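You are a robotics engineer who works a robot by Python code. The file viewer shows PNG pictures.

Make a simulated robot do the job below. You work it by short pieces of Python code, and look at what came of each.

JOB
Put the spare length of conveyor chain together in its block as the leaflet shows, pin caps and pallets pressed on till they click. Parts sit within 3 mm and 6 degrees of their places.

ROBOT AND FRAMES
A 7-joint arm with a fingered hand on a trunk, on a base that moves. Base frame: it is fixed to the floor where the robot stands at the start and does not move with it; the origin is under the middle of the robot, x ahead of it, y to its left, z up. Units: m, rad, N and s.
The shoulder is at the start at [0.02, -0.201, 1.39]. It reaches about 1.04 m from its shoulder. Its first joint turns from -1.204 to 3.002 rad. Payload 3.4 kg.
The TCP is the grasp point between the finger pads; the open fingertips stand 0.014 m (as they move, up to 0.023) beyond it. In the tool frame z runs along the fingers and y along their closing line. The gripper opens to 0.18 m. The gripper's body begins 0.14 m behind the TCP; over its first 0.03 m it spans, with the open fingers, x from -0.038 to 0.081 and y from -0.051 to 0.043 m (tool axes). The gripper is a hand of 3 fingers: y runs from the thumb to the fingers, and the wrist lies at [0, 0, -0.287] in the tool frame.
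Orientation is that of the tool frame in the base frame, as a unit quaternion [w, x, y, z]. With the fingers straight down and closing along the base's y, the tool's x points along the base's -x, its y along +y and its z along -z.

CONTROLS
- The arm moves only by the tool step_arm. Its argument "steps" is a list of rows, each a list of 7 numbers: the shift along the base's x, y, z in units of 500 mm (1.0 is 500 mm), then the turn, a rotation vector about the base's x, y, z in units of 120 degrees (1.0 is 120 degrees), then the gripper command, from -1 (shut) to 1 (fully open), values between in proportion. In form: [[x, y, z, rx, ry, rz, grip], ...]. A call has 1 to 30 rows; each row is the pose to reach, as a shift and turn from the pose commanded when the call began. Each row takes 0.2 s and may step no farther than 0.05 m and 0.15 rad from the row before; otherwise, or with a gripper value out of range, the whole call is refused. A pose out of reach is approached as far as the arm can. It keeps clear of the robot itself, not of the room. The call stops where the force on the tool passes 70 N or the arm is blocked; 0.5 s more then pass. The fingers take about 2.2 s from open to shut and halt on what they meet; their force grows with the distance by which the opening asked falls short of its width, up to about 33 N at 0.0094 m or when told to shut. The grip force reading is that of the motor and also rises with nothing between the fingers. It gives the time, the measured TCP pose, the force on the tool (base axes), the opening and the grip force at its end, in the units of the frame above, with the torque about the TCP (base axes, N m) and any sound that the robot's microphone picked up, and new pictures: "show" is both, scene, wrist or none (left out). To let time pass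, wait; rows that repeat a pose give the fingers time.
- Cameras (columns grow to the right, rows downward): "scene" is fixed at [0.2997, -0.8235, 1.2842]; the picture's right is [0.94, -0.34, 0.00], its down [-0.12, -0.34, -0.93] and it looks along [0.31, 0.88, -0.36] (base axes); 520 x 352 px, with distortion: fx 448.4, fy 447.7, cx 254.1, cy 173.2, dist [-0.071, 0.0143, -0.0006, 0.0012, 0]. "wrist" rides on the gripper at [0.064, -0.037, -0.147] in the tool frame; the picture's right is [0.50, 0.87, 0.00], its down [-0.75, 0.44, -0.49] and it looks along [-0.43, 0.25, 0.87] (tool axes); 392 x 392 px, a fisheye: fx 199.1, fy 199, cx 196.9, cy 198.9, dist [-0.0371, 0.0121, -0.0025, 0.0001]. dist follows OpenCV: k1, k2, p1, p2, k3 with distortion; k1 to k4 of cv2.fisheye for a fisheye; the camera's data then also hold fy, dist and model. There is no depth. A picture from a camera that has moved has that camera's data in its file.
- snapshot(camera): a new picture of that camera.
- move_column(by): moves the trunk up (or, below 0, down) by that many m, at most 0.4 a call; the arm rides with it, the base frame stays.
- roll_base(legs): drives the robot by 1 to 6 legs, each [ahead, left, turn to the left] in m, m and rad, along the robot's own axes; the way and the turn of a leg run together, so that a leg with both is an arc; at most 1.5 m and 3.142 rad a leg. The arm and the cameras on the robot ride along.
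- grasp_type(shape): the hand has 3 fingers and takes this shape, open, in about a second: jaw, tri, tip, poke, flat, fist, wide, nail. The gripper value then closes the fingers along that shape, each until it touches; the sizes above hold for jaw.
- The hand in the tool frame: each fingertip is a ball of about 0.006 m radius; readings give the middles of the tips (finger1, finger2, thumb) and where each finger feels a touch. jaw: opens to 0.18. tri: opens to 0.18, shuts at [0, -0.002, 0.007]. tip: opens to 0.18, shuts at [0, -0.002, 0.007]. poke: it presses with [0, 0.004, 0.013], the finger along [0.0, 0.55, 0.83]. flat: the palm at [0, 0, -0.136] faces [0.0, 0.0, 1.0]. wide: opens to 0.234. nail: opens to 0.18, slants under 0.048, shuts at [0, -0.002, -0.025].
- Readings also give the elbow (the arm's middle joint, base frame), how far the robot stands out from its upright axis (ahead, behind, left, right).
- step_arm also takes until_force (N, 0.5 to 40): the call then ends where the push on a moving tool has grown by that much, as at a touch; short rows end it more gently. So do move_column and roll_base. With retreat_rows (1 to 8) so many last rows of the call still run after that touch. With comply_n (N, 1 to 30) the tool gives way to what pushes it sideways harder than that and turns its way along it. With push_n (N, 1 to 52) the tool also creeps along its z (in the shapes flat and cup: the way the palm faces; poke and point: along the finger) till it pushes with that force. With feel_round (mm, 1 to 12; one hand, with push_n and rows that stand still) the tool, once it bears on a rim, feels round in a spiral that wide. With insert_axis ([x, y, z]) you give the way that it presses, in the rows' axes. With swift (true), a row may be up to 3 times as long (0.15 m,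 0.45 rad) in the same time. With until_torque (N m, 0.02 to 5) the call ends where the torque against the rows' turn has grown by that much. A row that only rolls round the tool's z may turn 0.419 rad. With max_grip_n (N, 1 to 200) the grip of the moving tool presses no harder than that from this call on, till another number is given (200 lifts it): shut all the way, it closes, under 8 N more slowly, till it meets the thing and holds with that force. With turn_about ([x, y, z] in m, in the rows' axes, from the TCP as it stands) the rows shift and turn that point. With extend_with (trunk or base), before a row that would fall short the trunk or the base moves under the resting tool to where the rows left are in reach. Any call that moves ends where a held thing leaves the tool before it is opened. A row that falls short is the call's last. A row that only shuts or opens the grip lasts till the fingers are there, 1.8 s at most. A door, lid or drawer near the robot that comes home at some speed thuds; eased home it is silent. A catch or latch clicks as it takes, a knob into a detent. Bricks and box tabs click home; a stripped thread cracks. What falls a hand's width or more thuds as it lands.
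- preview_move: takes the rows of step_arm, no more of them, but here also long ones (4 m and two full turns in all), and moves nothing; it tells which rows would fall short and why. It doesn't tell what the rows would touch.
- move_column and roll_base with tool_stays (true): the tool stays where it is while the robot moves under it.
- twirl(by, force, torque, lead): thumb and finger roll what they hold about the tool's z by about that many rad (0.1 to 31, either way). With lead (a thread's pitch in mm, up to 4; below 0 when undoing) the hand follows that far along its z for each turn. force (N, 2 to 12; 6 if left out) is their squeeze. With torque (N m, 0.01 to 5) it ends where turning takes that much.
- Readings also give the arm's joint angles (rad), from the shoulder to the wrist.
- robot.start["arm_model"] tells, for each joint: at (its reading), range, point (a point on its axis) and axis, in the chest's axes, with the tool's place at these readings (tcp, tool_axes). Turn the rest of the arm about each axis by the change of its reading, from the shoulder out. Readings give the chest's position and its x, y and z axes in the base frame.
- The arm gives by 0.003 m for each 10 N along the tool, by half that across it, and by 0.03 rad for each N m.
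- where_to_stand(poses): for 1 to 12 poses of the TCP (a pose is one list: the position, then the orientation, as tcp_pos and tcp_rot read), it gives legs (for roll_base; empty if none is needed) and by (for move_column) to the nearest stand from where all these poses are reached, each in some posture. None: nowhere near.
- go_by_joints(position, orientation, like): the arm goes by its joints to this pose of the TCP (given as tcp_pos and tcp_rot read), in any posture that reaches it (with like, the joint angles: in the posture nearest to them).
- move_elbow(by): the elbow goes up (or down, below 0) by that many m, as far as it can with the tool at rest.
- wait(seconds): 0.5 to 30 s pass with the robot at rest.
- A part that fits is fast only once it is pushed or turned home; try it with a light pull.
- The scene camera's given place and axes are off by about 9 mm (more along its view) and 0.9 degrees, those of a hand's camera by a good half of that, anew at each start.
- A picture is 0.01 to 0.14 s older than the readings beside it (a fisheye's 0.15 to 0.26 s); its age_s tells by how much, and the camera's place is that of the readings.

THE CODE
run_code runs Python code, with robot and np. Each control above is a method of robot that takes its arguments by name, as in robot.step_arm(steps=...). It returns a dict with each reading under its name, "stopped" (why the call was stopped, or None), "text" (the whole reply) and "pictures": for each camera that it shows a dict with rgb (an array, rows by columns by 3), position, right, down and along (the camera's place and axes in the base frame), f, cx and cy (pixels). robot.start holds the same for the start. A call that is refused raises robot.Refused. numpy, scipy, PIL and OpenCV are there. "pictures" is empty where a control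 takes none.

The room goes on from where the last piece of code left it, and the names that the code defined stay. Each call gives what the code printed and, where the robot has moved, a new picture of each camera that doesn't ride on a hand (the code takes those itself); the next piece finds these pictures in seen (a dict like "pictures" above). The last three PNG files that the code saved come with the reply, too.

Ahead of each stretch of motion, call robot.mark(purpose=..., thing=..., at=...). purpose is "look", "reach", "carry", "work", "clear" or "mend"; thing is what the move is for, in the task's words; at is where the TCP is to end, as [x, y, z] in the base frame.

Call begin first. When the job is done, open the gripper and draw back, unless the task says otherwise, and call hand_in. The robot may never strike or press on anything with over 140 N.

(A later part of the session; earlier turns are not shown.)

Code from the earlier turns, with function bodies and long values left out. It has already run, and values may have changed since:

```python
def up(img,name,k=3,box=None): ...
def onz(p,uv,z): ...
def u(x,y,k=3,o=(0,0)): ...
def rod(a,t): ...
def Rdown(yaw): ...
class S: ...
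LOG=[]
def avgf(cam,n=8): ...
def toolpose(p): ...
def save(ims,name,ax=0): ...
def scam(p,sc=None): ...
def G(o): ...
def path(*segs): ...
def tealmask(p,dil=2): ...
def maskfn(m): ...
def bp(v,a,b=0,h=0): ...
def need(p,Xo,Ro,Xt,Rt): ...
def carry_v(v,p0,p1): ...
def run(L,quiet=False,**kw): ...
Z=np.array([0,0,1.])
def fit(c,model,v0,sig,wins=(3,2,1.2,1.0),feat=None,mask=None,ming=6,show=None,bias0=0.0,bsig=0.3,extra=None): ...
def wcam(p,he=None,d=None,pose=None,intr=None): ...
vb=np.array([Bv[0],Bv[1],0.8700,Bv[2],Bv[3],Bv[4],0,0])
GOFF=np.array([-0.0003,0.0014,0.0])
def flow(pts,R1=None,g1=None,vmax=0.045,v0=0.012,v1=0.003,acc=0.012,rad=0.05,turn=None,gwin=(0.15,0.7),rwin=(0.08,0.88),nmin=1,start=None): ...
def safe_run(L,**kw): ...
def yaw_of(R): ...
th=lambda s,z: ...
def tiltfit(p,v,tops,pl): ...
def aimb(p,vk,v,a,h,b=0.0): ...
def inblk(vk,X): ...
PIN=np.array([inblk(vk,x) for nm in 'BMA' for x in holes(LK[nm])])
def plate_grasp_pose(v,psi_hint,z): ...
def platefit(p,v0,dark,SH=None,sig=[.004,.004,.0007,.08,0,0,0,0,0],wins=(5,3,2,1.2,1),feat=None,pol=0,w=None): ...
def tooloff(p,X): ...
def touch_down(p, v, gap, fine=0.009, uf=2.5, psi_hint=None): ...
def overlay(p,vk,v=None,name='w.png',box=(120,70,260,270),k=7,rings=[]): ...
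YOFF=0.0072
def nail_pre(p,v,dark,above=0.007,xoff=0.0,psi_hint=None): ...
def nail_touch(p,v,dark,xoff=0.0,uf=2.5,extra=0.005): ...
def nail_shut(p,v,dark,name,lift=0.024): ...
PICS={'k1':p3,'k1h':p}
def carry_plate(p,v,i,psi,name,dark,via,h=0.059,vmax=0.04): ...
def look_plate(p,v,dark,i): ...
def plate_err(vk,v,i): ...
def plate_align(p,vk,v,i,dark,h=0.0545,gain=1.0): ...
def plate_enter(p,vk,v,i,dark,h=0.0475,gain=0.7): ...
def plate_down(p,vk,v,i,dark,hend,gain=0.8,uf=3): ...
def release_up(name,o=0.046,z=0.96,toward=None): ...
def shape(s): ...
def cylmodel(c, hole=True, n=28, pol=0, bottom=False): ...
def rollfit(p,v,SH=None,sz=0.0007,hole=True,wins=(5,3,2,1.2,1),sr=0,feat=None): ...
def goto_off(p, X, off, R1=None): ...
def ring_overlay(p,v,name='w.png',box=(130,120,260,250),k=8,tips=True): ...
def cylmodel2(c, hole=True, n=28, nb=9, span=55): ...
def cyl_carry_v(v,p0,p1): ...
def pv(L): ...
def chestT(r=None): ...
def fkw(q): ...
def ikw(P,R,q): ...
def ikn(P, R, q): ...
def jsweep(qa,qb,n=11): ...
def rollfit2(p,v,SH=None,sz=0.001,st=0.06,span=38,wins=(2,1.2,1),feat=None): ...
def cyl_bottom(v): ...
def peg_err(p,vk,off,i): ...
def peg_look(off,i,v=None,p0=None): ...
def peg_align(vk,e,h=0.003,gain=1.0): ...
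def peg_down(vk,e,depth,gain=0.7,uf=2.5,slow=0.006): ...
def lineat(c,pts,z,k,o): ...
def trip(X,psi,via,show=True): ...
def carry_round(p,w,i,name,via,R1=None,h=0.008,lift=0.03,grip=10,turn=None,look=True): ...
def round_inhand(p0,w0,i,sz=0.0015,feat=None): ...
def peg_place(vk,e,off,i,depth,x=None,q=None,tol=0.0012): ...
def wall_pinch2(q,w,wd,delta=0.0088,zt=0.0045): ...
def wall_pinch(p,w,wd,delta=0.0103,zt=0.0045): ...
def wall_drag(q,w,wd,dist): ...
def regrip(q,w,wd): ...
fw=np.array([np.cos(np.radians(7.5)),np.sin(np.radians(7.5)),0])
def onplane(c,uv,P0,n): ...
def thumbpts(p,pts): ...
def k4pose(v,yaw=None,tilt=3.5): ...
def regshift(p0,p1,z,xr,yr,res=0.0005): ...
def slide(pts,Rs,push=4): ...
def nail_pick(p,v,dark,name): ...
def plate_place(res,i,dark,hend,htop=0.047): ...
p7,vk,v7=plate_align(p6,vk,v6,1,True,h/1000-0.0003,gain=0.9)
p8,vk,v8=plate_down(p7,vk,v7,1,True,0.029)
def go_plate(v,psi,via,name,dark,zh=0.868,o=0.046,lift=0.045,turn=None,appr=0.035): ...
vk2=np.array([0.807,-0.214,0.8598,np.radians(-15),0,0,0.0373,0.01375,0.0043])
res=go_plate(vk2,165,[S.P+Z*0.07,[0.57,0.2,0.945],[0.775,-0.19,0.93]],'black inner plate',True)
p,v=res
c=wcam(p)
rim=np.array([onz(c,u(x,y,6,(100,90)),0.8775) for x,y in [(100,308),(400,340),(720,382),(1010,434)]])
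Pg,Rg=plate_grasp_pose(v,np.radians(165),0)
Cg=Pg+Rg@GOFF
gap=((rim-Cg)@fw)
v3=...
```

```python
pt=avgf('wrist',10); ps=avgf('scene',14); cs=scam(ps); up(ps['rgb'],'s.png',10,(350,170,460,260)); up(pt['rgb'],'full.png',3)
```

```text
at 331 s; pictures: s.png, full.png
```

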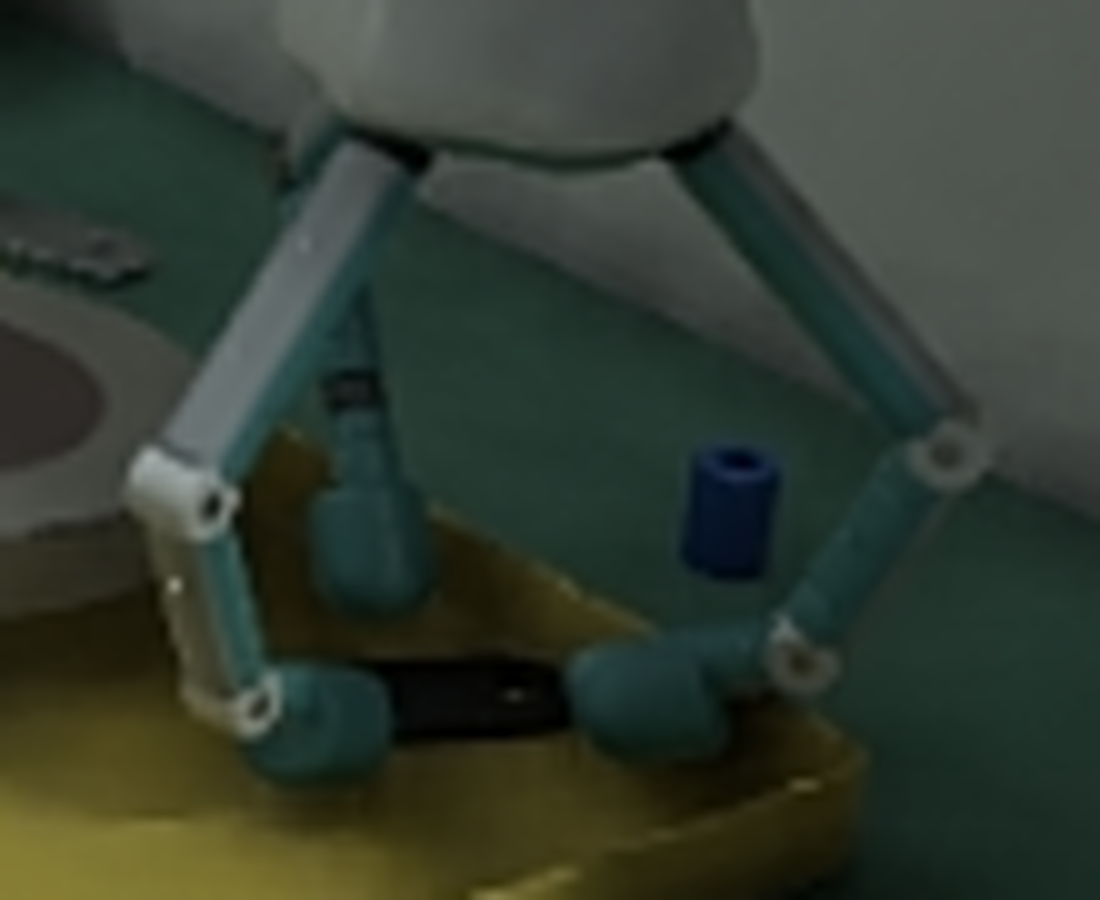

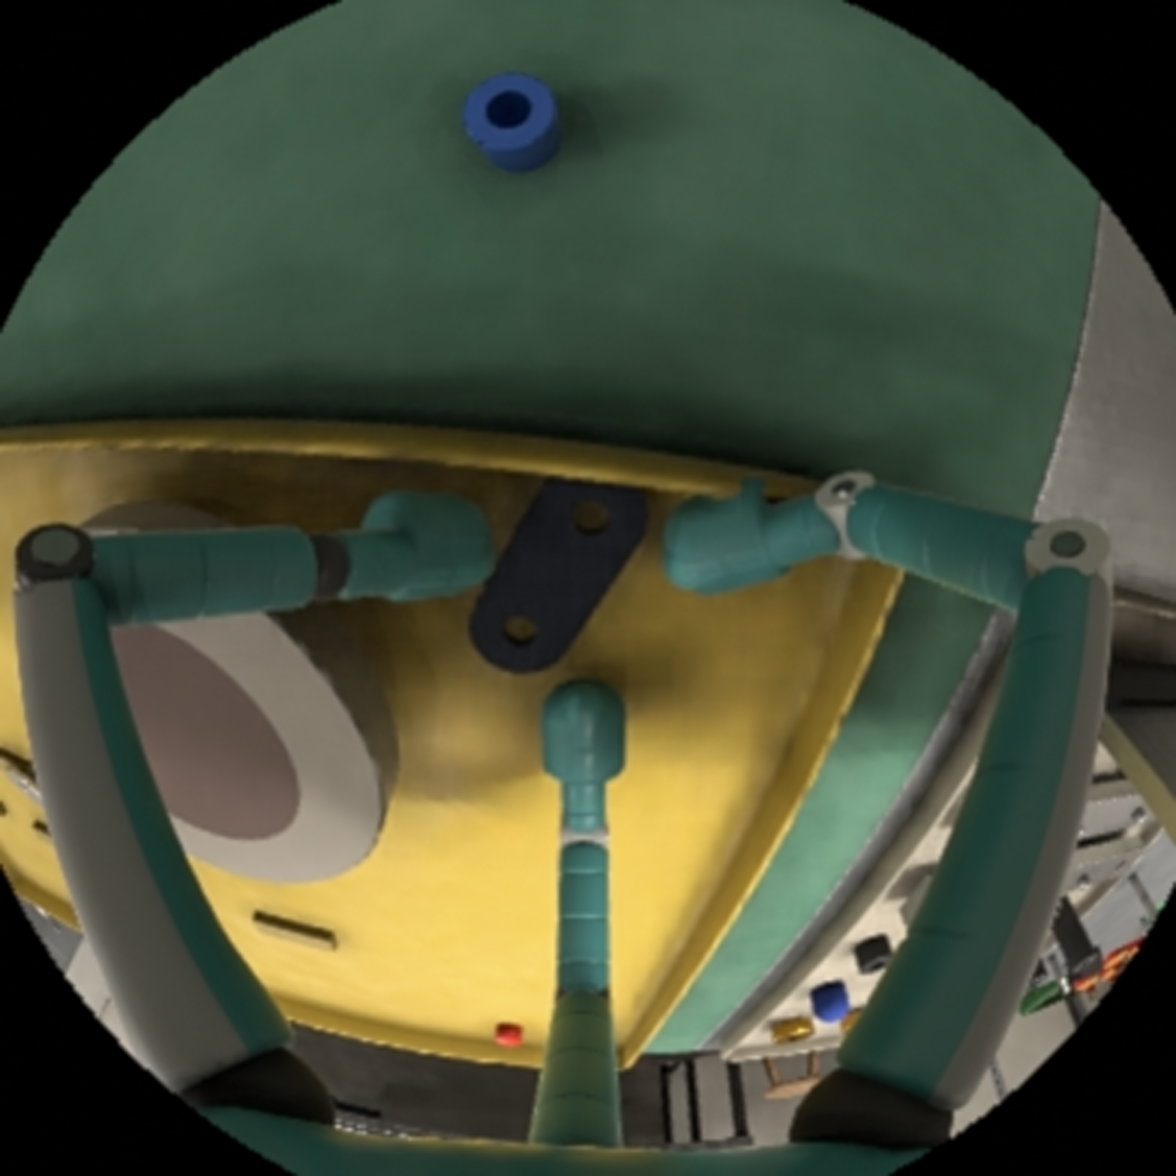

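```python
P,R=toolpose(pt); er=R@np.array([0.866,0.5,0]); et=R@np.array([-0.5,0.866,0]); O=P+R@GOFF
def fp(uv,toff=0):
    sgn=np.sign((cs['position']-O)@et); X=onplane(cs,uv,O+et*sgn*toff,et); return np.array([(X-O)@er,(X-O)@R[:,2]])
b=fp(u(603,688,10,(350,170))); print('ball',b.round(4))
for n,uv,t in (('distal',u(803,663,10,(350,170)),0.007),('knuckle',u(948,455,10,(350,170)),0.008),('base',u(700,140,10,(350,170)),0)):
    print(n,(fp(uv,t)-b+[0.0296,-0.0246]).round(4))
# pallet 1 top circle from wrist + scene
def palfit(c,v,SH=None,sig=[.006,.006,0,.003,.003,0,0,0],wins=(5,3,2,1.2),mask=None): return fit(c,cylmodel(c,True,60),v,sig,show=SH,bsig=0.1,wins=wins,mask=mask)
SH=[]; cw=wcam(pt)
for z in (0.891,0.894,0.897):
    a,ia=palfit(cs,[0.75,-0.10,z,0.0675,0.042,0.016,0,0],SH if z==0.894 else None); b_,ib=palfit(cw,[0.75,-0.10,z,0.0675,0.042,0.016,0,0],SH if z==0.894 else None,mask=maskfn(tealmask(pt,2)))
    print(z,a[:5].round(4),ia['inl'],b_[:5].round(4),ib['inl'])
save(SH,'f.png',1)
```

```text
ball [ 0.0267 -0.0261]
distal [ 0.0647 -0.0408]
knuckle [ 0.0842 -0.0878]
base [ 0.0347 -0.1387]
0.891 [ 0.7472 -0.1073  0.891   0.0688  0.0427] 0.84 [ 0.7441 -0.1008  0.891   0.0729  0.0498] 0.53
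0.894 [ 0.7437 -0.1127  0.894   0.0681  0.0424] 0.83 [ 0.7487 -0.1008  0.894   0.0694  0.0466] 0.65
0.897 [ 0.7502 -0.1065  0.897   0.0572  0.0542] 0.57 [ 0.7499 -0.1039  0.897   0.0682  0.0476] 0.47
at 331 s; pictures: f.png
```

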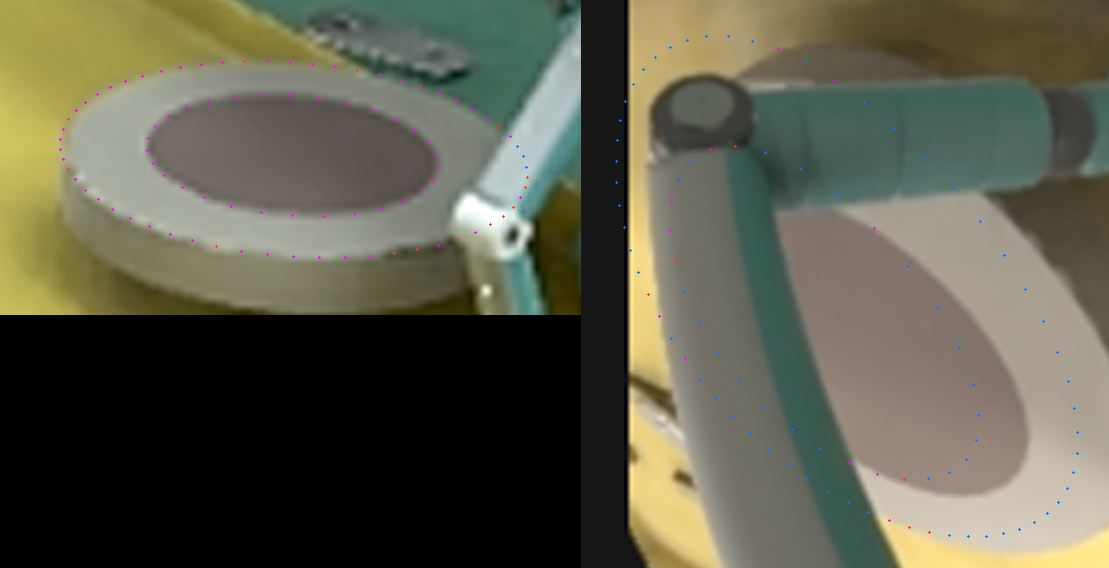

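```python
v3,info=platefit(pt,v3,True); print(v3.round(4),info)
c=wcam(pt); rim=np.array([onz(c,u(x,y,3),0.8775) for x,y in [(150,447),(350,455),(550,474),(700,492)]]); wall_s=float(np.mean(rim@fw)); print(rim@fw, 'hand centre to rim',wall_s-O@fw)
def pdist(v,X):
    l=(X-v[:3])@rod([0,0,1.],v[3]); return np.hypot(max(0,abs(l[0])-0.01865),l[1])-0.01375
def nailpose(v,dpsi,xs,yo,o=0.046):
    psi=v[3]+np.pi; Rp=Rdown(psi); R_=Rdown(psi+np.radians(dpsi)); C=v[:3]+Rp[:,1]*yo-Rp[:,0]*xs; rho=o/2+0.0062
    D=[R_@np.array([np.cos(a),np.sin(a),0]) for a in np.radians([30,150,270])]
    return C,R_,[round(pdist(v,C+d*rho)*1000,1) for d in D],[round((wall_s-(C+d*(rho+0.035))@fw-0.0058)*1000,1) for d in D]
for dpsi in (-7.5,-9):
    for xs in (0.005,0.007):
        for yo in (0.0055,0.007):
            print(dpsi,xs,yo,nailpose(v3,dpsi,xs,yo)[2:])
print(nailpose(v3,0,0,0.0075)[2:])
```

```text
[ 0.8076 -0.2141  0.8592 -0.2666  0.      0.      0.0373  0.0138  0.0043] {'n': 71, 'N': 84, 'med': 0.13, 'inl': 0.93, 'bias': -0.01}
[0.8054 0.8052 0.805  0.8055] hand centre to rim 0.03461738273467596
-7.5 0.005 0.0055 ([np.float64(9.5), np.float64(7.6), np.float64(9.7)], [np.float64(1.7), np.float64(97.7), np.float64(1.2)])
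-7.5 0.005 0.007 ([np.float64(11.0), np.float64(8.8), np.float64(8.2)], [np.float64(2.3), np.float64(98.3), np.float64(1.7)])
-7.5 0.007 0.0055 ([np.float64(9.5), np.float64(8.9), np.float64(9.7)], [np.float64(3.5), np.float64(99.6), np.float64(3.0)])
-7.5 0.007 0.007 ([np.float64(11.0), np.float64(10.0), np.float64(8.2)], [np.float64(4.1), np.float64(100.1), np.float64(3.6)])
-9 0.005 0.0055 ([np.float64(10.1), np.float64(7.2), np.float64(9.6)], [np.float64(3.2), np.float64(97.7), np.float64(-0.3)])
-9 0.005 0.007 ([np.float64(11.6), np.float64(8.4), np.float64(8.1)], [np.float64(3.7), np.float64(98.3), np.float64(0.3)])
-9 0.007 0.0055 ([np.float64(10.1), np.float64(8.6), np.float64(9.6)], [np.float64(5.0), np.float64(99.5), np.float64(1.6)])
-9 0.007 0.007 ([np.float64(11.6), np.float64(9.7), np.float64(8.1)], [np.float64(5.6), np.float64(100.1), np.float64(2.1)])
([np.float64(9.3), np.float64(9.3), np.float64(7.9)], [np.float64(-9.2), np.float64(93.4), np.float64(4.8)])
at 331 s; pictures: none, as the robot has not moved
```

```python
C,R1,_,_=nailpose(v3,-7.5,0.0062,0.006); P,R=toolpose(pt); d=C-(P+R@GOFF); d[2]=0
R1=rod([0,0,1.],yaw_of(R1)-yaw_of(R))@S.R
P1=S.P+d+(S.R-R1)@GOFF
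robot.mark(purpose='reach',thing='black inner plate',at=[*P1[:2].round(3),0.837])
r=run(path((P1+Z*0.0005,R1,None,2),(P1-Z*0.001,R1,None,1)),quiet=True)
q=avgf('wrist',6); v4,info=platefit(q,v3,True); P,R=toolpose(q); C,R1,_,_=nailpose(v4,-7.5,0.0062,0.006); d=C-(P+R@GOFF); d[2]=0; print(d.round(4),tooloff(q,v4[:3]).round(4))
if np.linalg.norm(d)<0.003:
    gap=tooloff(q,v4[:3])[2]+0.0226
    r=run(path((S.P+d*0.7-Z*0.0015,S.R,None,1),(S.P+d*0.7-Z*(gap+0.005),S.R,None,int((gap+0.005)/0.002))),until_force=2.5)
    q2=avgf('wrist',6); v5,info=platefit(q2,v4,True); print('touch',tooloff(q2,v5[:3]).round(4),r['fingertips']); overlay(q2,None,v5,box=(100,90,300,290),k=6)
```

```text
[ 0.001  -0.0008  0.    ] [ 0.0066 -0.0065 -0.0134]
{'stopped': "stopped in row 6: the force on the tool changed by as much as was asked; the commanded pose now lies on the row's line, as far along as the tool got", 'tcp_pos': [0.8003, -0.2147, 0.8368], 'ft_force': [-0.8, 0.7, -0.1], 'opening': 0.0458, 'finger_force': 0.0}
   joints allow a turn about the tool's z of : [4.712, -1.222]
   stopped in row 6 : the force on the tool changed by as much as was asked; the commanded pose now lies on the row's line, as far along as the tool got
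touch [ 0.0055 -0.0054 -0.0219] [[0.0253, 0.0163, -0.0247], [-0.025, 0.0152, -0.025], [0.0003, -0.0289, -0.0237]]
at 335 s; pictures: scene, w.png
```

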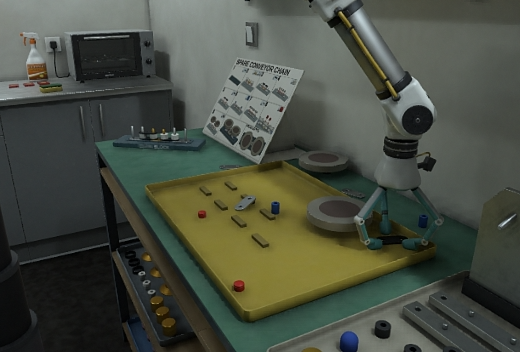

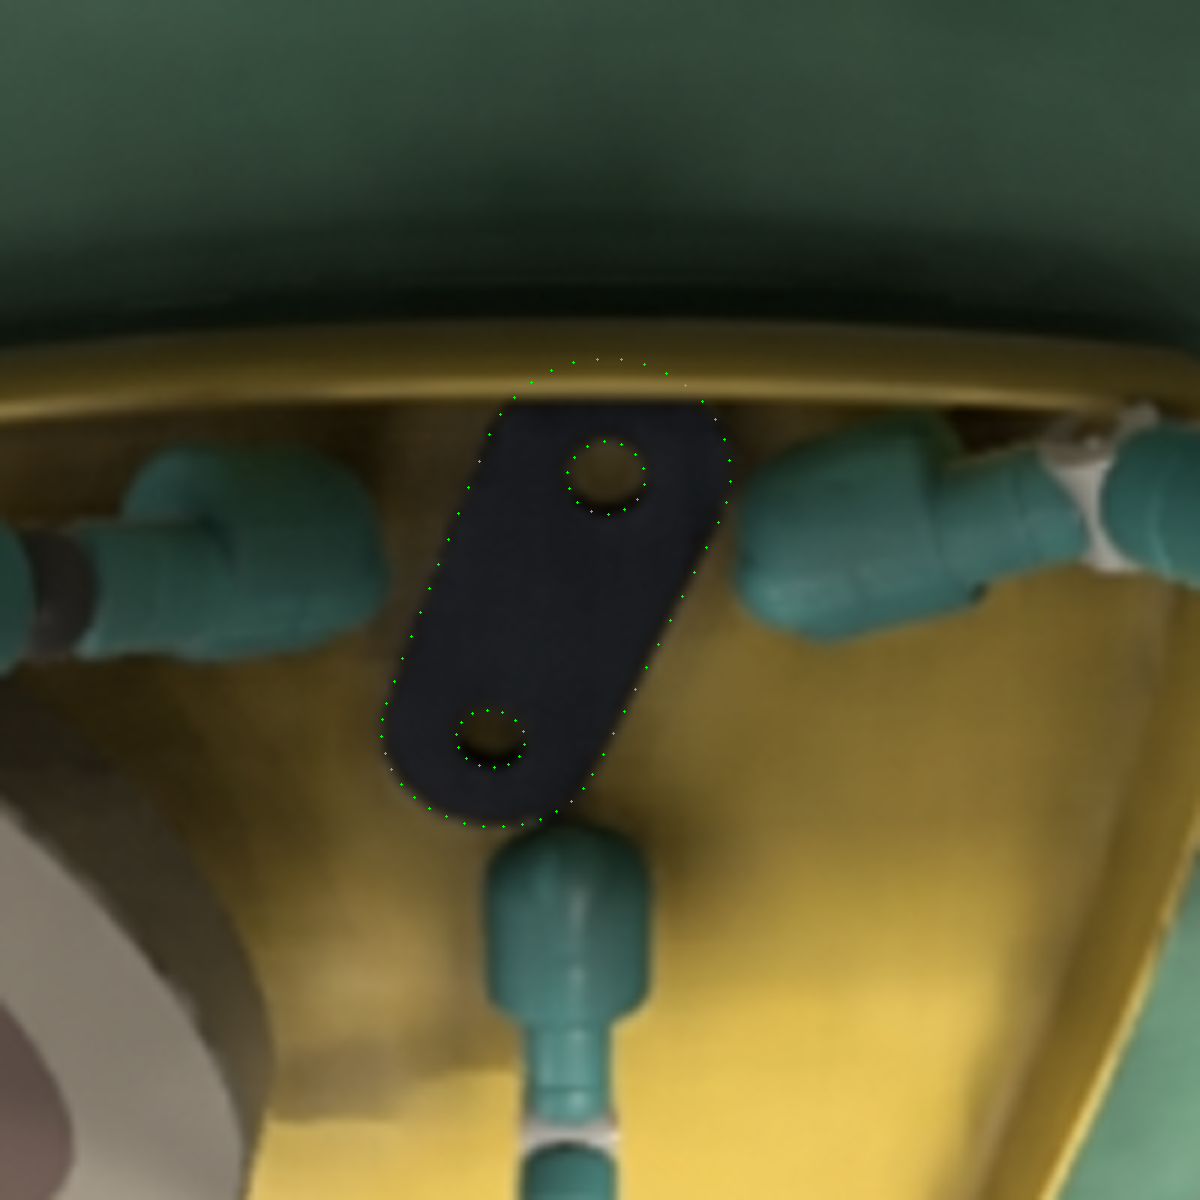

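```python
r=run([(S.P,S.R,-1.0)]*2,push_n=3,max_grip_n=5)
q3=avgf('wrist',6); v6,info=platefit(q3,v5,True,sig=[.005,.005,.0007,.15,0,0,0,0,0],wins=(7,5,3,2,1.2,1)); print(tooloff(q3,v6[:3]).round(4),r['fingertips'],info); overlay(q3,None,v6,box=(100,90,300,290),k=6)
```

```text
{'stopped': None, 'tcp_pos': [0.8003, -0.2142, 0.8371], 'ft_force': [-1.1, 0.4, 3.2], 'opening': 0.0322, 'finger_force': 4.9}
   mean force : [-1.12, 0.24, 2.86]
   touch : [[0.0158, 0.007, -0.02], [-0.0191, 0.0063, -0.0196], [0.002, -0.0208, -0.0191]]
   joints allow a turn about the tool's z of : [4.712, -1.222]
[ 0.0076 -0.0065 -0.0224] [[0.0175, 0.0114, -0.0263], [-0.0202, 0.0122, -0.0246], [0.0004, -0.0208, -0.0266]] {'n': 58, 'N': 84, 'med': 0.19, 'inl': 0.84, 'bias': -0.07}
at 336 s; pictures: scene, w.png
```

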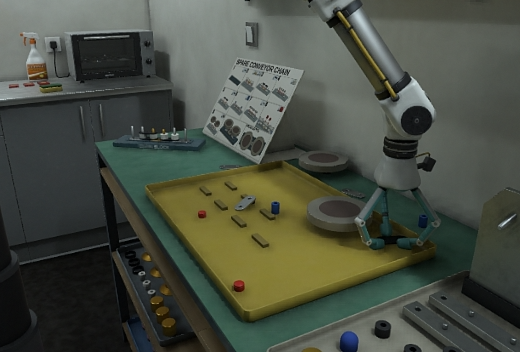

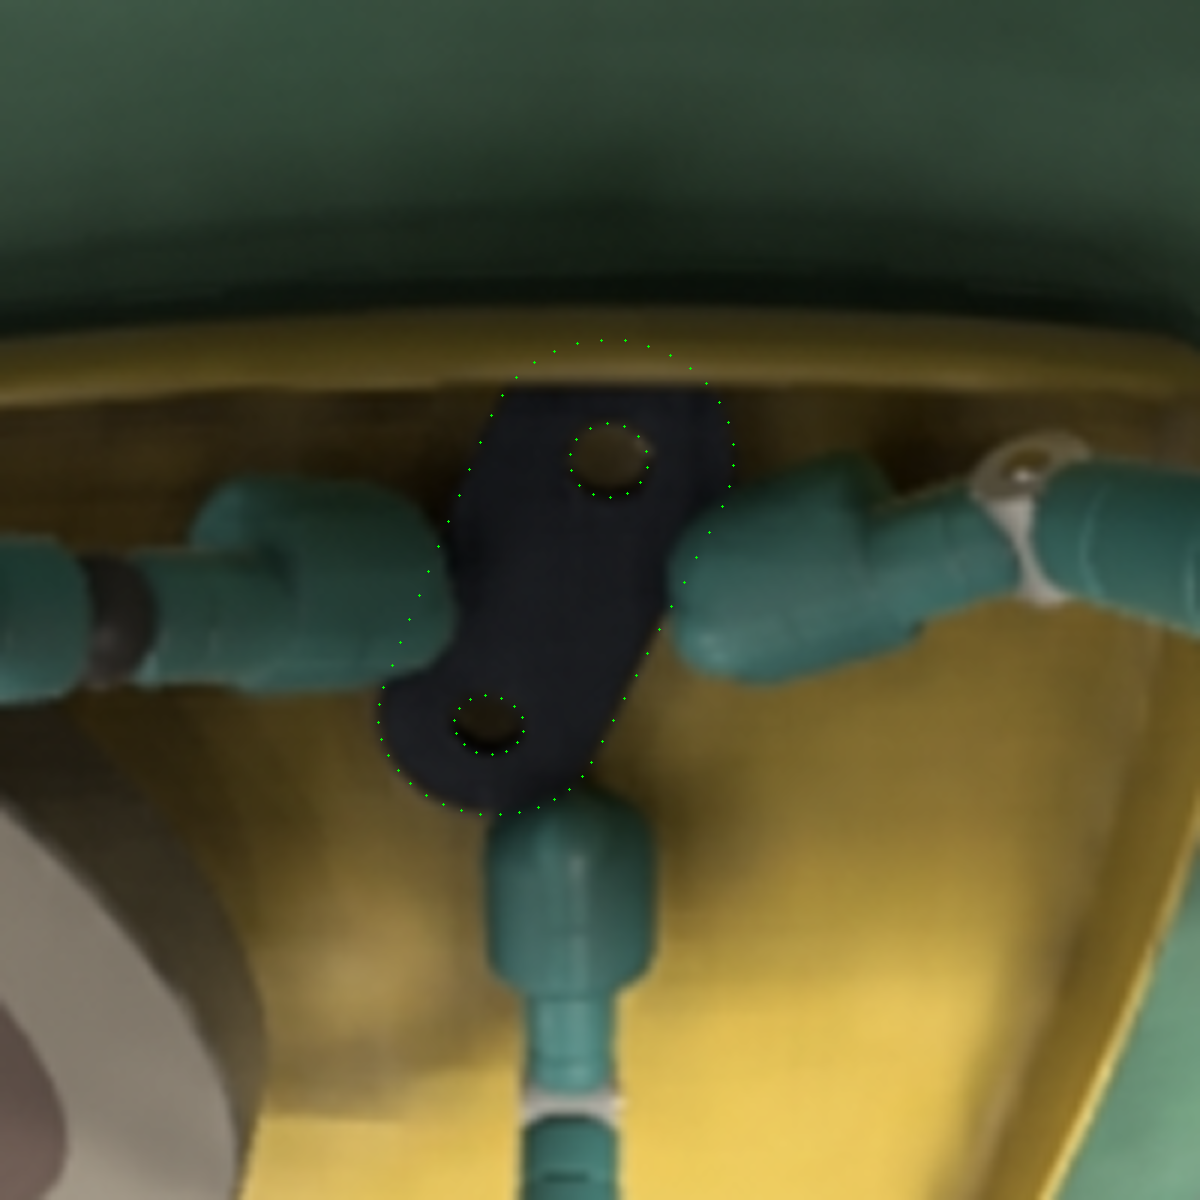

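```python
robot.mark(purpose='carry',thing='black inner plate',at=(S.P+Z*0.008-fw*0.012).round(3).tolist())
r=run(path((S.P+Z*0.004-fw*0.002,S.R,None,1),(S.P+Z*0.008-fw*0.012+np.array([0,-0.004,0]),S.R,None,2)))
q4=avgf('wrist',6); v7,info=platefit(q4,carry_v(v6,q3,q4),True,sig=[.005,.005,.001,.15,0,0,0,0,0],wins=(7,5,3,2,1.2,1)); print(tooloff(q4,v7[:3]).round(4),np.degrees(v7[3]+np.pi-yaw_of(toolpose(q4)[1])),r['fingertips'],info); overlay(q4,None,v7,box=(100,90,300,290),k=6)
```

```text
{'stopped': None, 'tcp_pos': [0.79, -0.2205, 0.8447], 'ft_force': [-0.4, 0.0, 0.3], 'opening': 0.031, 'finger_force': 4.8}
   touch : [[0.0156, 0.0056, -0.0189], [-0.0174, 0.0072, -0.0191], [0.0046, -0.0206, -0.0192]]
   joints allow a turn about the tool's z of : [4.712, -1.396]
[ 0.0094 -0.0073 -0.0226] 6.878727488333749 [[0.0168, 0.0107, -0.0249], [-0.0183, 0.0115, -0.0249], [-0.0002, -0.0209, -0.0246]] {'n': 66, 'N': 84, 'med': 0.21, 'inl': 0.79, 'bias': -0.04}
at 338 s; pictures: scene, w.png
```

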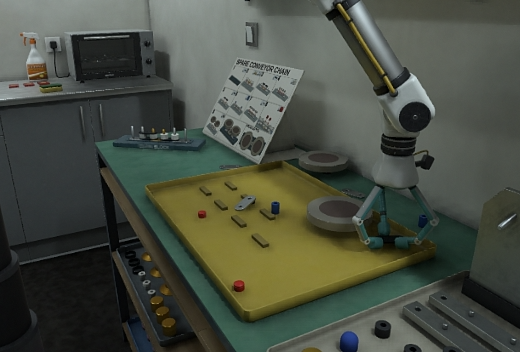

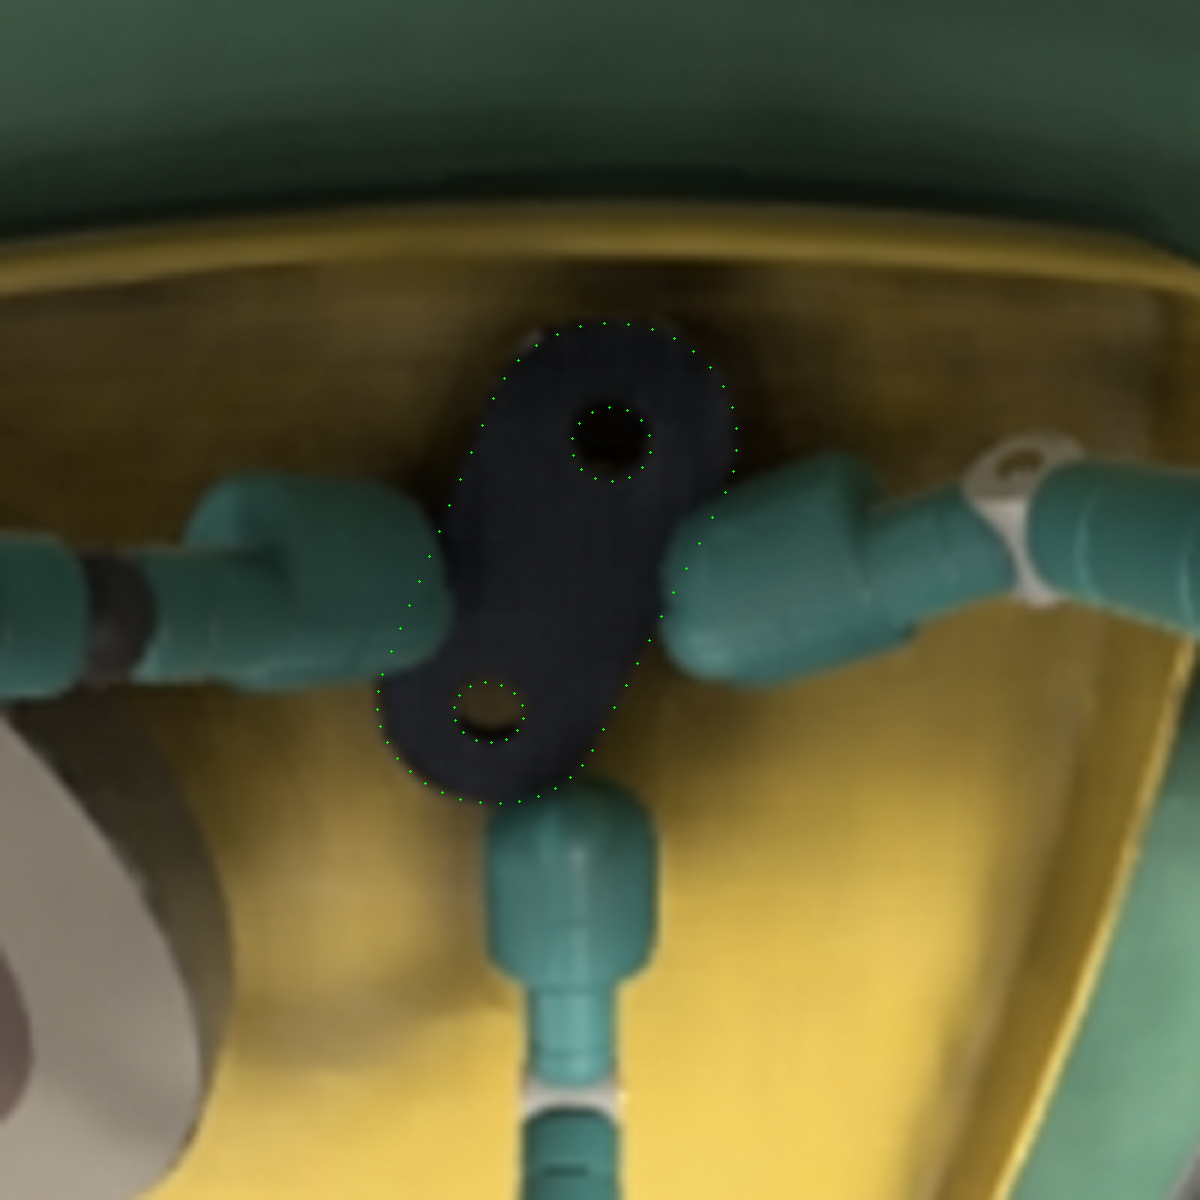

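```python
robot.mark(purpose='mend',thing='black inner plate',at=(S.P-Z*0.008-fw*0.005).round(3).tolist())
R1=rod([0,0,1.],np.radians(-7))@S.R; P1=S.P-fw*0.005
r=run(path((P1-Z*0.004,R1,None,2),(P1-Z*0.011,R1,None,3)),until_force=2.5)
q5=avgf('wrist',6); v8,info=platefit(q5,carry_v(v7,q4,q5),True,sig=[.005,.005,.001,.15,0,0,0,0,0],wins=(7,5,3,2,1.2,1)); print(tooloff(q5,v8[:3]).round(4),np.degrees(v8[3]),nailpose(v8,0,0,0.0075)[2:])
Pg,Rg=plate_grasp_pose(v8,yaw_of(S.R),0); P,R=toolpose(q5); d=Pg-P; d[2]=0; print(d)
R2=rod([0,0,1.],yaw_of(Rg)-yaw_of(R))@S.R
r=run(path((S.P+Z*0.0005,S.R,G(0.046),1),(S.P+Z*0.003+d*0.3,S.R,None,1),(S.P+Z*0.007+d,R2,None,2),(S.P+Z*0.007+d,R2,None,1)),quiet=True)
q6=avgf('wrist',6); v9,info=platefit(q6,v8,True); print(tooloff(q6,v9[:3]).round(4),np.degrees(v9[3]),nailpose(v9,0,0,0.0075)[2:],info); overlay(q6,None,v9,box=(100,90,300,290),k=6)
```

```text
{'stopped': "stopped in row 5: the force on the tool changed by as much as was asked; the commanded pose now lies on the row's line, as far along as the tool got", 'tcp_pos': [0.7849, -0.2206, 0.8377], 'ft_force': [0.7, -0.3, -0.4], 'opening': 0.0309, 'finger_force': 5.1}
   touch : [[0.0166, 0.006, -0.0186], [-0.0173, 0.0061, -0.0197], [0.0029, -0.0204, -0.019]]
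   joints allow a turn about the tool's z of : [4.712, -1.396]
   stopped in row 5 : the force on the tool changed by as much as was asked; the commanded pose now lies on the row's line, as far along as the tool got
[ 0.01   -0.0073 -0.0211] -20.380719699356504 ([np.float64(9.3), np.float64(9.3), np.float64(7.9)], [np.float64(8.6), np.float64(106.9), np.float64(12.8)])
[ 0.0095 -0.0053  0.    ]
[ 0.0006 -0.0093 -0.0136] -19.883097419408347 ([np.float64(9.3), np.float64(9.3), np.float64(7.9)], [np.float64(8.1), np.float64(106.9), np.float64(13.2)]) {'n': 80, 'N': 84, 'med': 0.13, 'inl': 0.95, 'bias': -0.02}
at 342 s; pictures: scene, w.png
```

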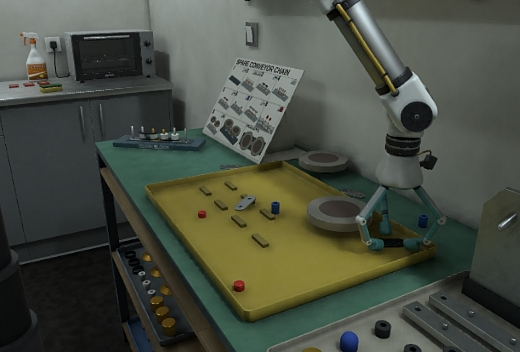

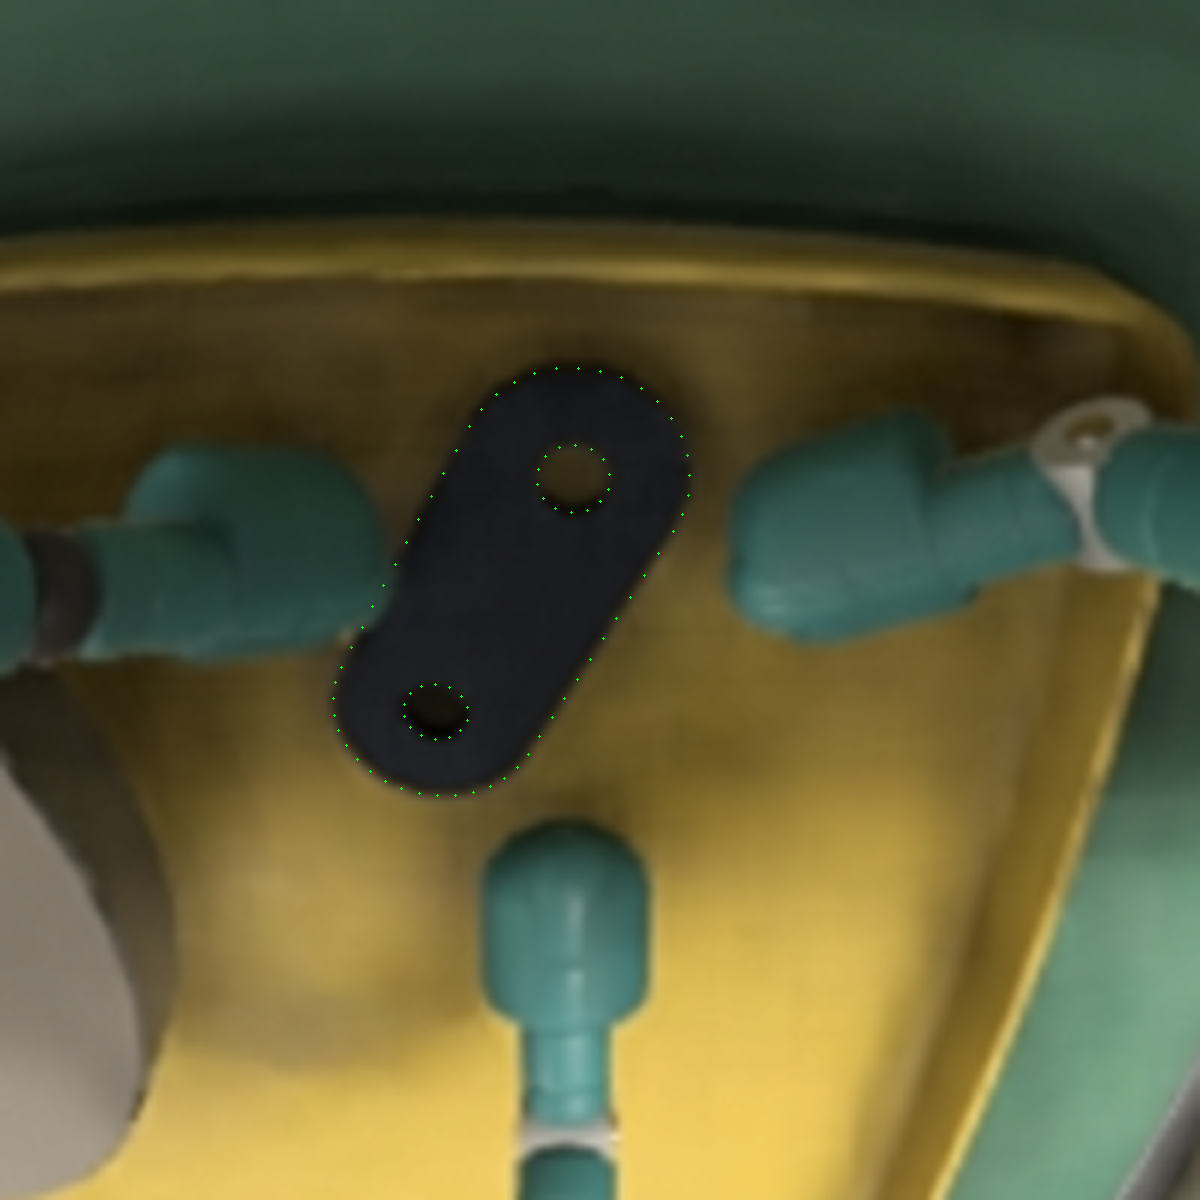

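```python
p2,v2=nail_touch(q6,v9,True); o=tooloff(p2,v2[:3])
if abs(o[1]+YOFF)<0.0025 and o[2]<-0.021 and S.last['stopped']: p3,v3,ok=nail_shut(p2,v2,True,'black inner plate')
else: overlay(p2,None,v2,box=(100,90,300,290),k=6)
```

```text
{'stopped': "stopped in row 7: the force on the tool changed by as much as was asked; the commanded pose now lies on the row's line, as far along as the tool got", 'tcp_pos': [0.7954, -0.2257, 0.8357], 'ft_force': [0.8, -0.3, 0.3], 'opening': 0.0466, 'finger_force': 0.0}
   joints allow a turn about the tool's z of : [4.712, -1.047]
   stopped in row 7 : the force on the tool changed by as much as was asked; the commanded pose now lies on the row's line, as far along as the tool got
touch [-0.0011 -0.0053 -0.0229] [[0.0254, 0.0141, -0.025], [-0.0245, 0.0147, -0.0241], [0.0005, -0.0299, -0.0253]]
{'stopped': None, 'tcp_pos': [0.7968, -0.2264, 0.8369], 'ft_force': [-0.6, -0.9, 3.9], 'opening': 0.0323, 'finger_force': 4.8}
   mean force : [0.01, -0.87, 2.65]
   touch : [[0.0153, 0.006, -0.0191], [-0.0151, 0.006, -0.0197], [-0.0002, -0.0216, -0.0193]]
   joints allow a turn about the tool's z of : [4.712, -1.047]
{'stopped': None, 'tcp_pos': [0.7954, -0.2254, 0.8588], 'ft_force': [0.7, -0.7, 0.3], 'opening': 0.0312, 'finger_force': 4.9}
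   touch : [[0.0139, 0.0056, -0.0199], [-0.0143, 0.0055, -0.0204], [0.0005, -0.0221, -0.0178]]
   joints allow a turn about the tool's z of : [4.887, -1.222]
held [-0.001  -0.0083 -0.0216] [[0.0164, 0.0104, -0.0261], [-0.0163, 0.0108, -0.0256], [-0.0001, -0.0229, -0.0258]]
at 346 s; pictures: scene, w.png
```

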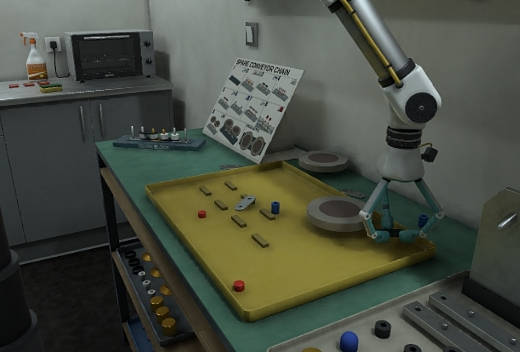

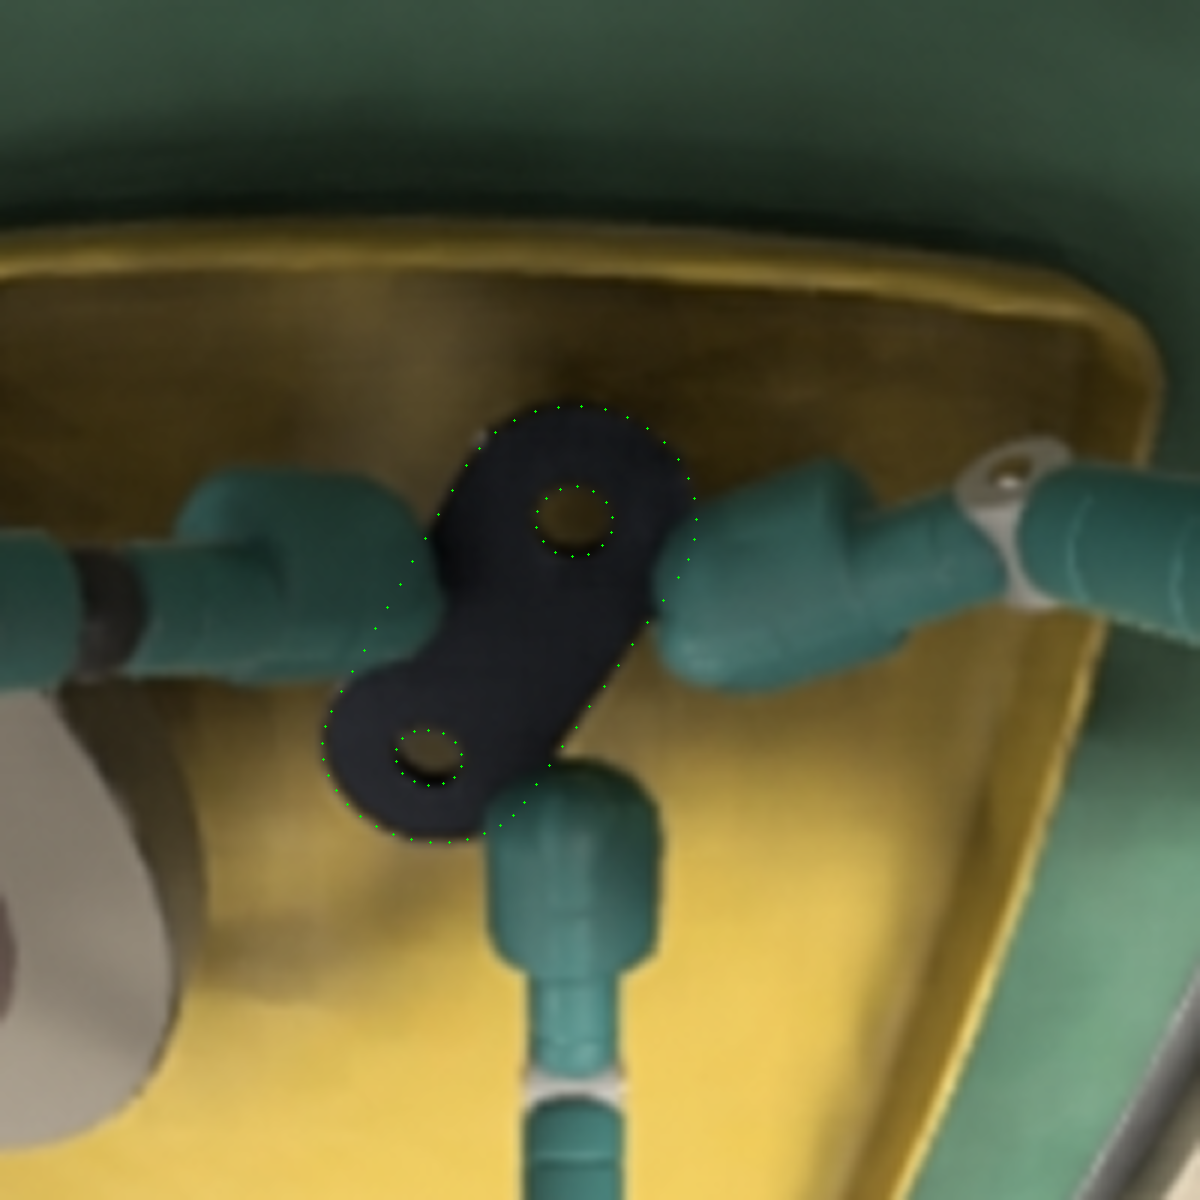

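```python
def plate_place(res,i,dark,hend,htop=0.047):
    p4,vk,v4=res
    p4,vk,v4=plate_align(p4,vk,v4,i,dark,htop+0.0060)
    for k in range(3):
        e,h,ry=plate_err(vk,v4,i)
        if np.linalg.norm(e)<0.8 and abs(ry)<1.0: break
        p4,vk,v4=plate_align(p4,vk,v4,i,dark,min(h/1000,htop+0.0060)-0.0003,gain=0.8)
    else: print('not aligned'); return p4,vk,v4,False
    p4,vk,v4=plate_enter(p4,vk,v4,i,dark,htop+0.0005,gain=0.3)
    e,h,ry=plate_err(vk,v4,i)
    if S.last['stopped'] or np.linalg.norm(e)>1.3: print('check'); return p4,vk,v4,False
    p4,vk,v4=plate_down(p4,vk,v4,i,dark,hend,gain=0.6)
    return p4,vk,v4,True
res=carry_plate(p3,v3,3,np.radians(148.3),'black inner plate',True,[S.P+np.array([-0.01,0.0,0.075]),np.array([0.58,0.2,0.94])],vmax=0.045)
if res: p6,vk,v6,ok=plate_place(res,3,True,0.029)
```

```text
[0.5176 0.5931 0.9066] 148.0 turn -12.1
{'stopped': 'stopped in row 20: the held thing left the tool; the commanded pose is now the measured one', 'tcp_pos': [0.5519, 0.3974, 0.9331], 'ft_force': [0.7, -1.1, -0.9], 'opening': 0.0142, 'finger_force': 0.1}
   joints allow a turn about the tool's z of : [2.967, -3.491]
   stopped in row 20 : the held thing left the tool; the commanded pose is now the measured one
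in hand [ 0.0053 -0.0085 -0.0217] err u,v [ 137.95 -146.18] h 86.2 rot [-0.29 -0.11 10.23]
Traceback (most recent call last):
  File "code166", line 16, in <module>
    if res: p6,vk,v6,ok=plate_place(res,3,True,0.029)
                        ~~~~~~~~~~~^^^^^^^^^^^^^^^^^^
  File "code166", line 4, in plate_place
    p4,vk,v4=plate_align(p4,vk,v4,i,dark,htop+0.0060)
             ~~~~~~~~~~~^^^^^^^^^^^^^^^^^^^^^^^^^^^^^
  File "code88", line 7, in plate_align
    r=run(path((P1,R1,None,1),(P1,R1,None,2)),quiet=True)
  File "code35", line 12, in run
    r=robot.step_arm(steps=[mkrow(*l) for l in c],**kw); S.g=c[-1][2]; S.last=r; LOG.append(r['text']); P=np.array(r['tcp_pos'])
Refused: row 1 steps farther than a row can; nothing moved
at 352 s; pictures: scene, w.png
```

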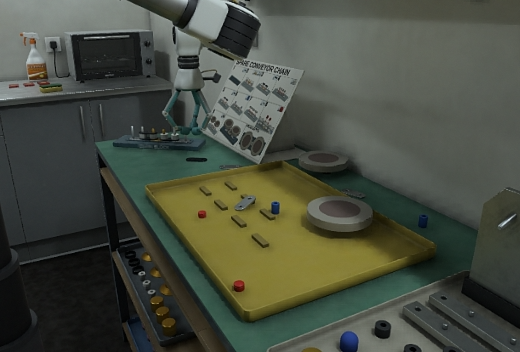

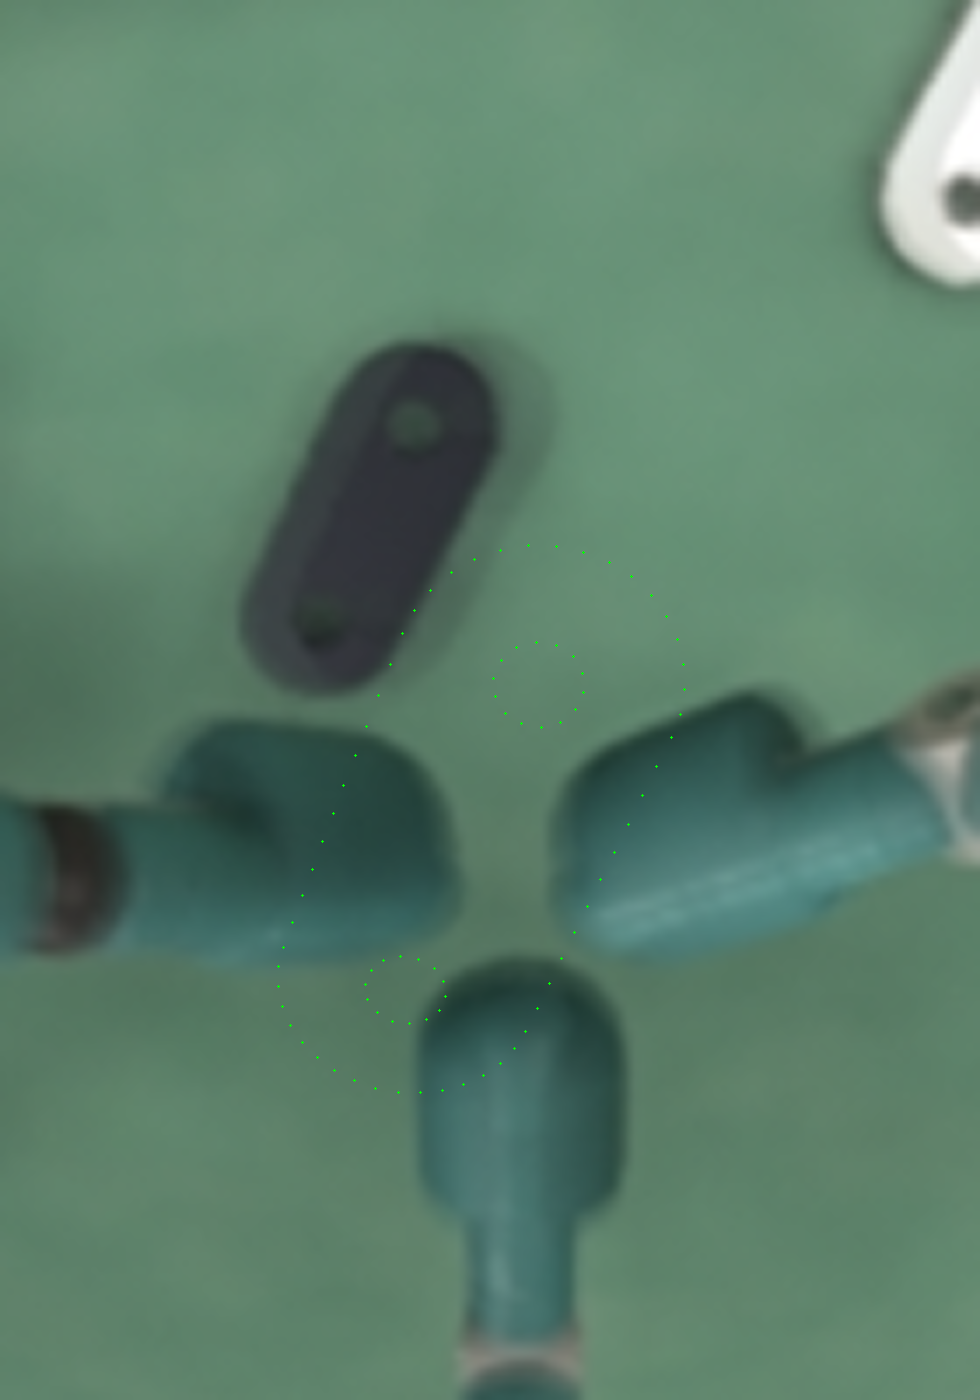

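```python
def carry_plate(p,v,i,psi,name,dark,via,h=0.059,vmax=0.033):
    a=(PIN[i,0]+PIN[i+1,0])/2; b=(PIN[i,1]+PIN[i+1,1])/2
    P,R=toolpose(p); dy=psi-yaw_of(R); dy=(dy+np.pi)%(2*np.pi)-np.pi if abs(dy)>4.5 else dy
    yt=vb[3]+np.pi*np.round((v[3]+dy-vb[3])/np.pi)
    P1,R1=need(p,v[:3],rod([0,0,1.],v[3]),bp(vb,a,b,h),rod([0,0,1.],yt))
    print(P1.round(4),np.degrees(yaw_of(R1)).round(1),'turn',np.degrees(yt-v[3]).round(1))
    robot.mark(purpose='carry',thing=name,at=P1.round(3).tolist())
    pts=list(via); dirn=P1-pts[-1]; dirn[2]=0; dirn/=np.linalg.norm(dirn)
    L=flow(pts+[P1-dirn*0.035+Z*0.018,P1],R1,vmax=vmax,v0=0.008,acc=0.008,rad=0.08,turn=yt-v[3]); L+=[L[-1]]*2
    r=safe_run(L)
    if r is None or r['stopped'] or r['opening']<0.026: return None
    return look_plate(p,v,dark,i)
print(LOG[-1])
p=avgf('wrist',8); up(p['rgb'],'full.png',3); c=wcam(p)
ps=avgf('scene',8); cs=scam(ps)
```

```text
time: 351.2
tcp_pos: [0.5519, 0.3974, 0.9331]
tcp_rot: [0.0, 0.968, -0.251, -0.002]
ft_force: [0.7, -1.1, -0.9]
ft_torque: [0.11, -0.04, 0.0]
opening: 0.0142
finger_force: 0.1
shape: nail
fingertips: [[0.0108, 0.006, -0.0249], [-0.0115, 0.0068, -0.0255], [0.0003, -0.0143, -0.0244]]
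joint angles: [0.675, 0.99, -0.778, 1.529, -2.014, 1.539, 0.433]
elbow: [0.558, 0.0441, 1.2489]
joints allow a turn about the tool's z of: [2.967, -3.491]
trunk travel left (down, up): [-0.519, 0.024]
robot x, y, heading: [0.0204, 0.0894, 1.133]
stands out: [0.593, 0.278, 0.26, 0.598]
chest position: [0.026, 0.0882, 1.4129]
chest axes: [[0.42, 0.9075, 0.0002], [-0.9075, 0.42, 0.0055], [0.0049, -0.0025, 1.0]]
stopped in row 20: the held thing left the tool; the commanded pose is now the measured one
at 352 s; pictures: full.png
```

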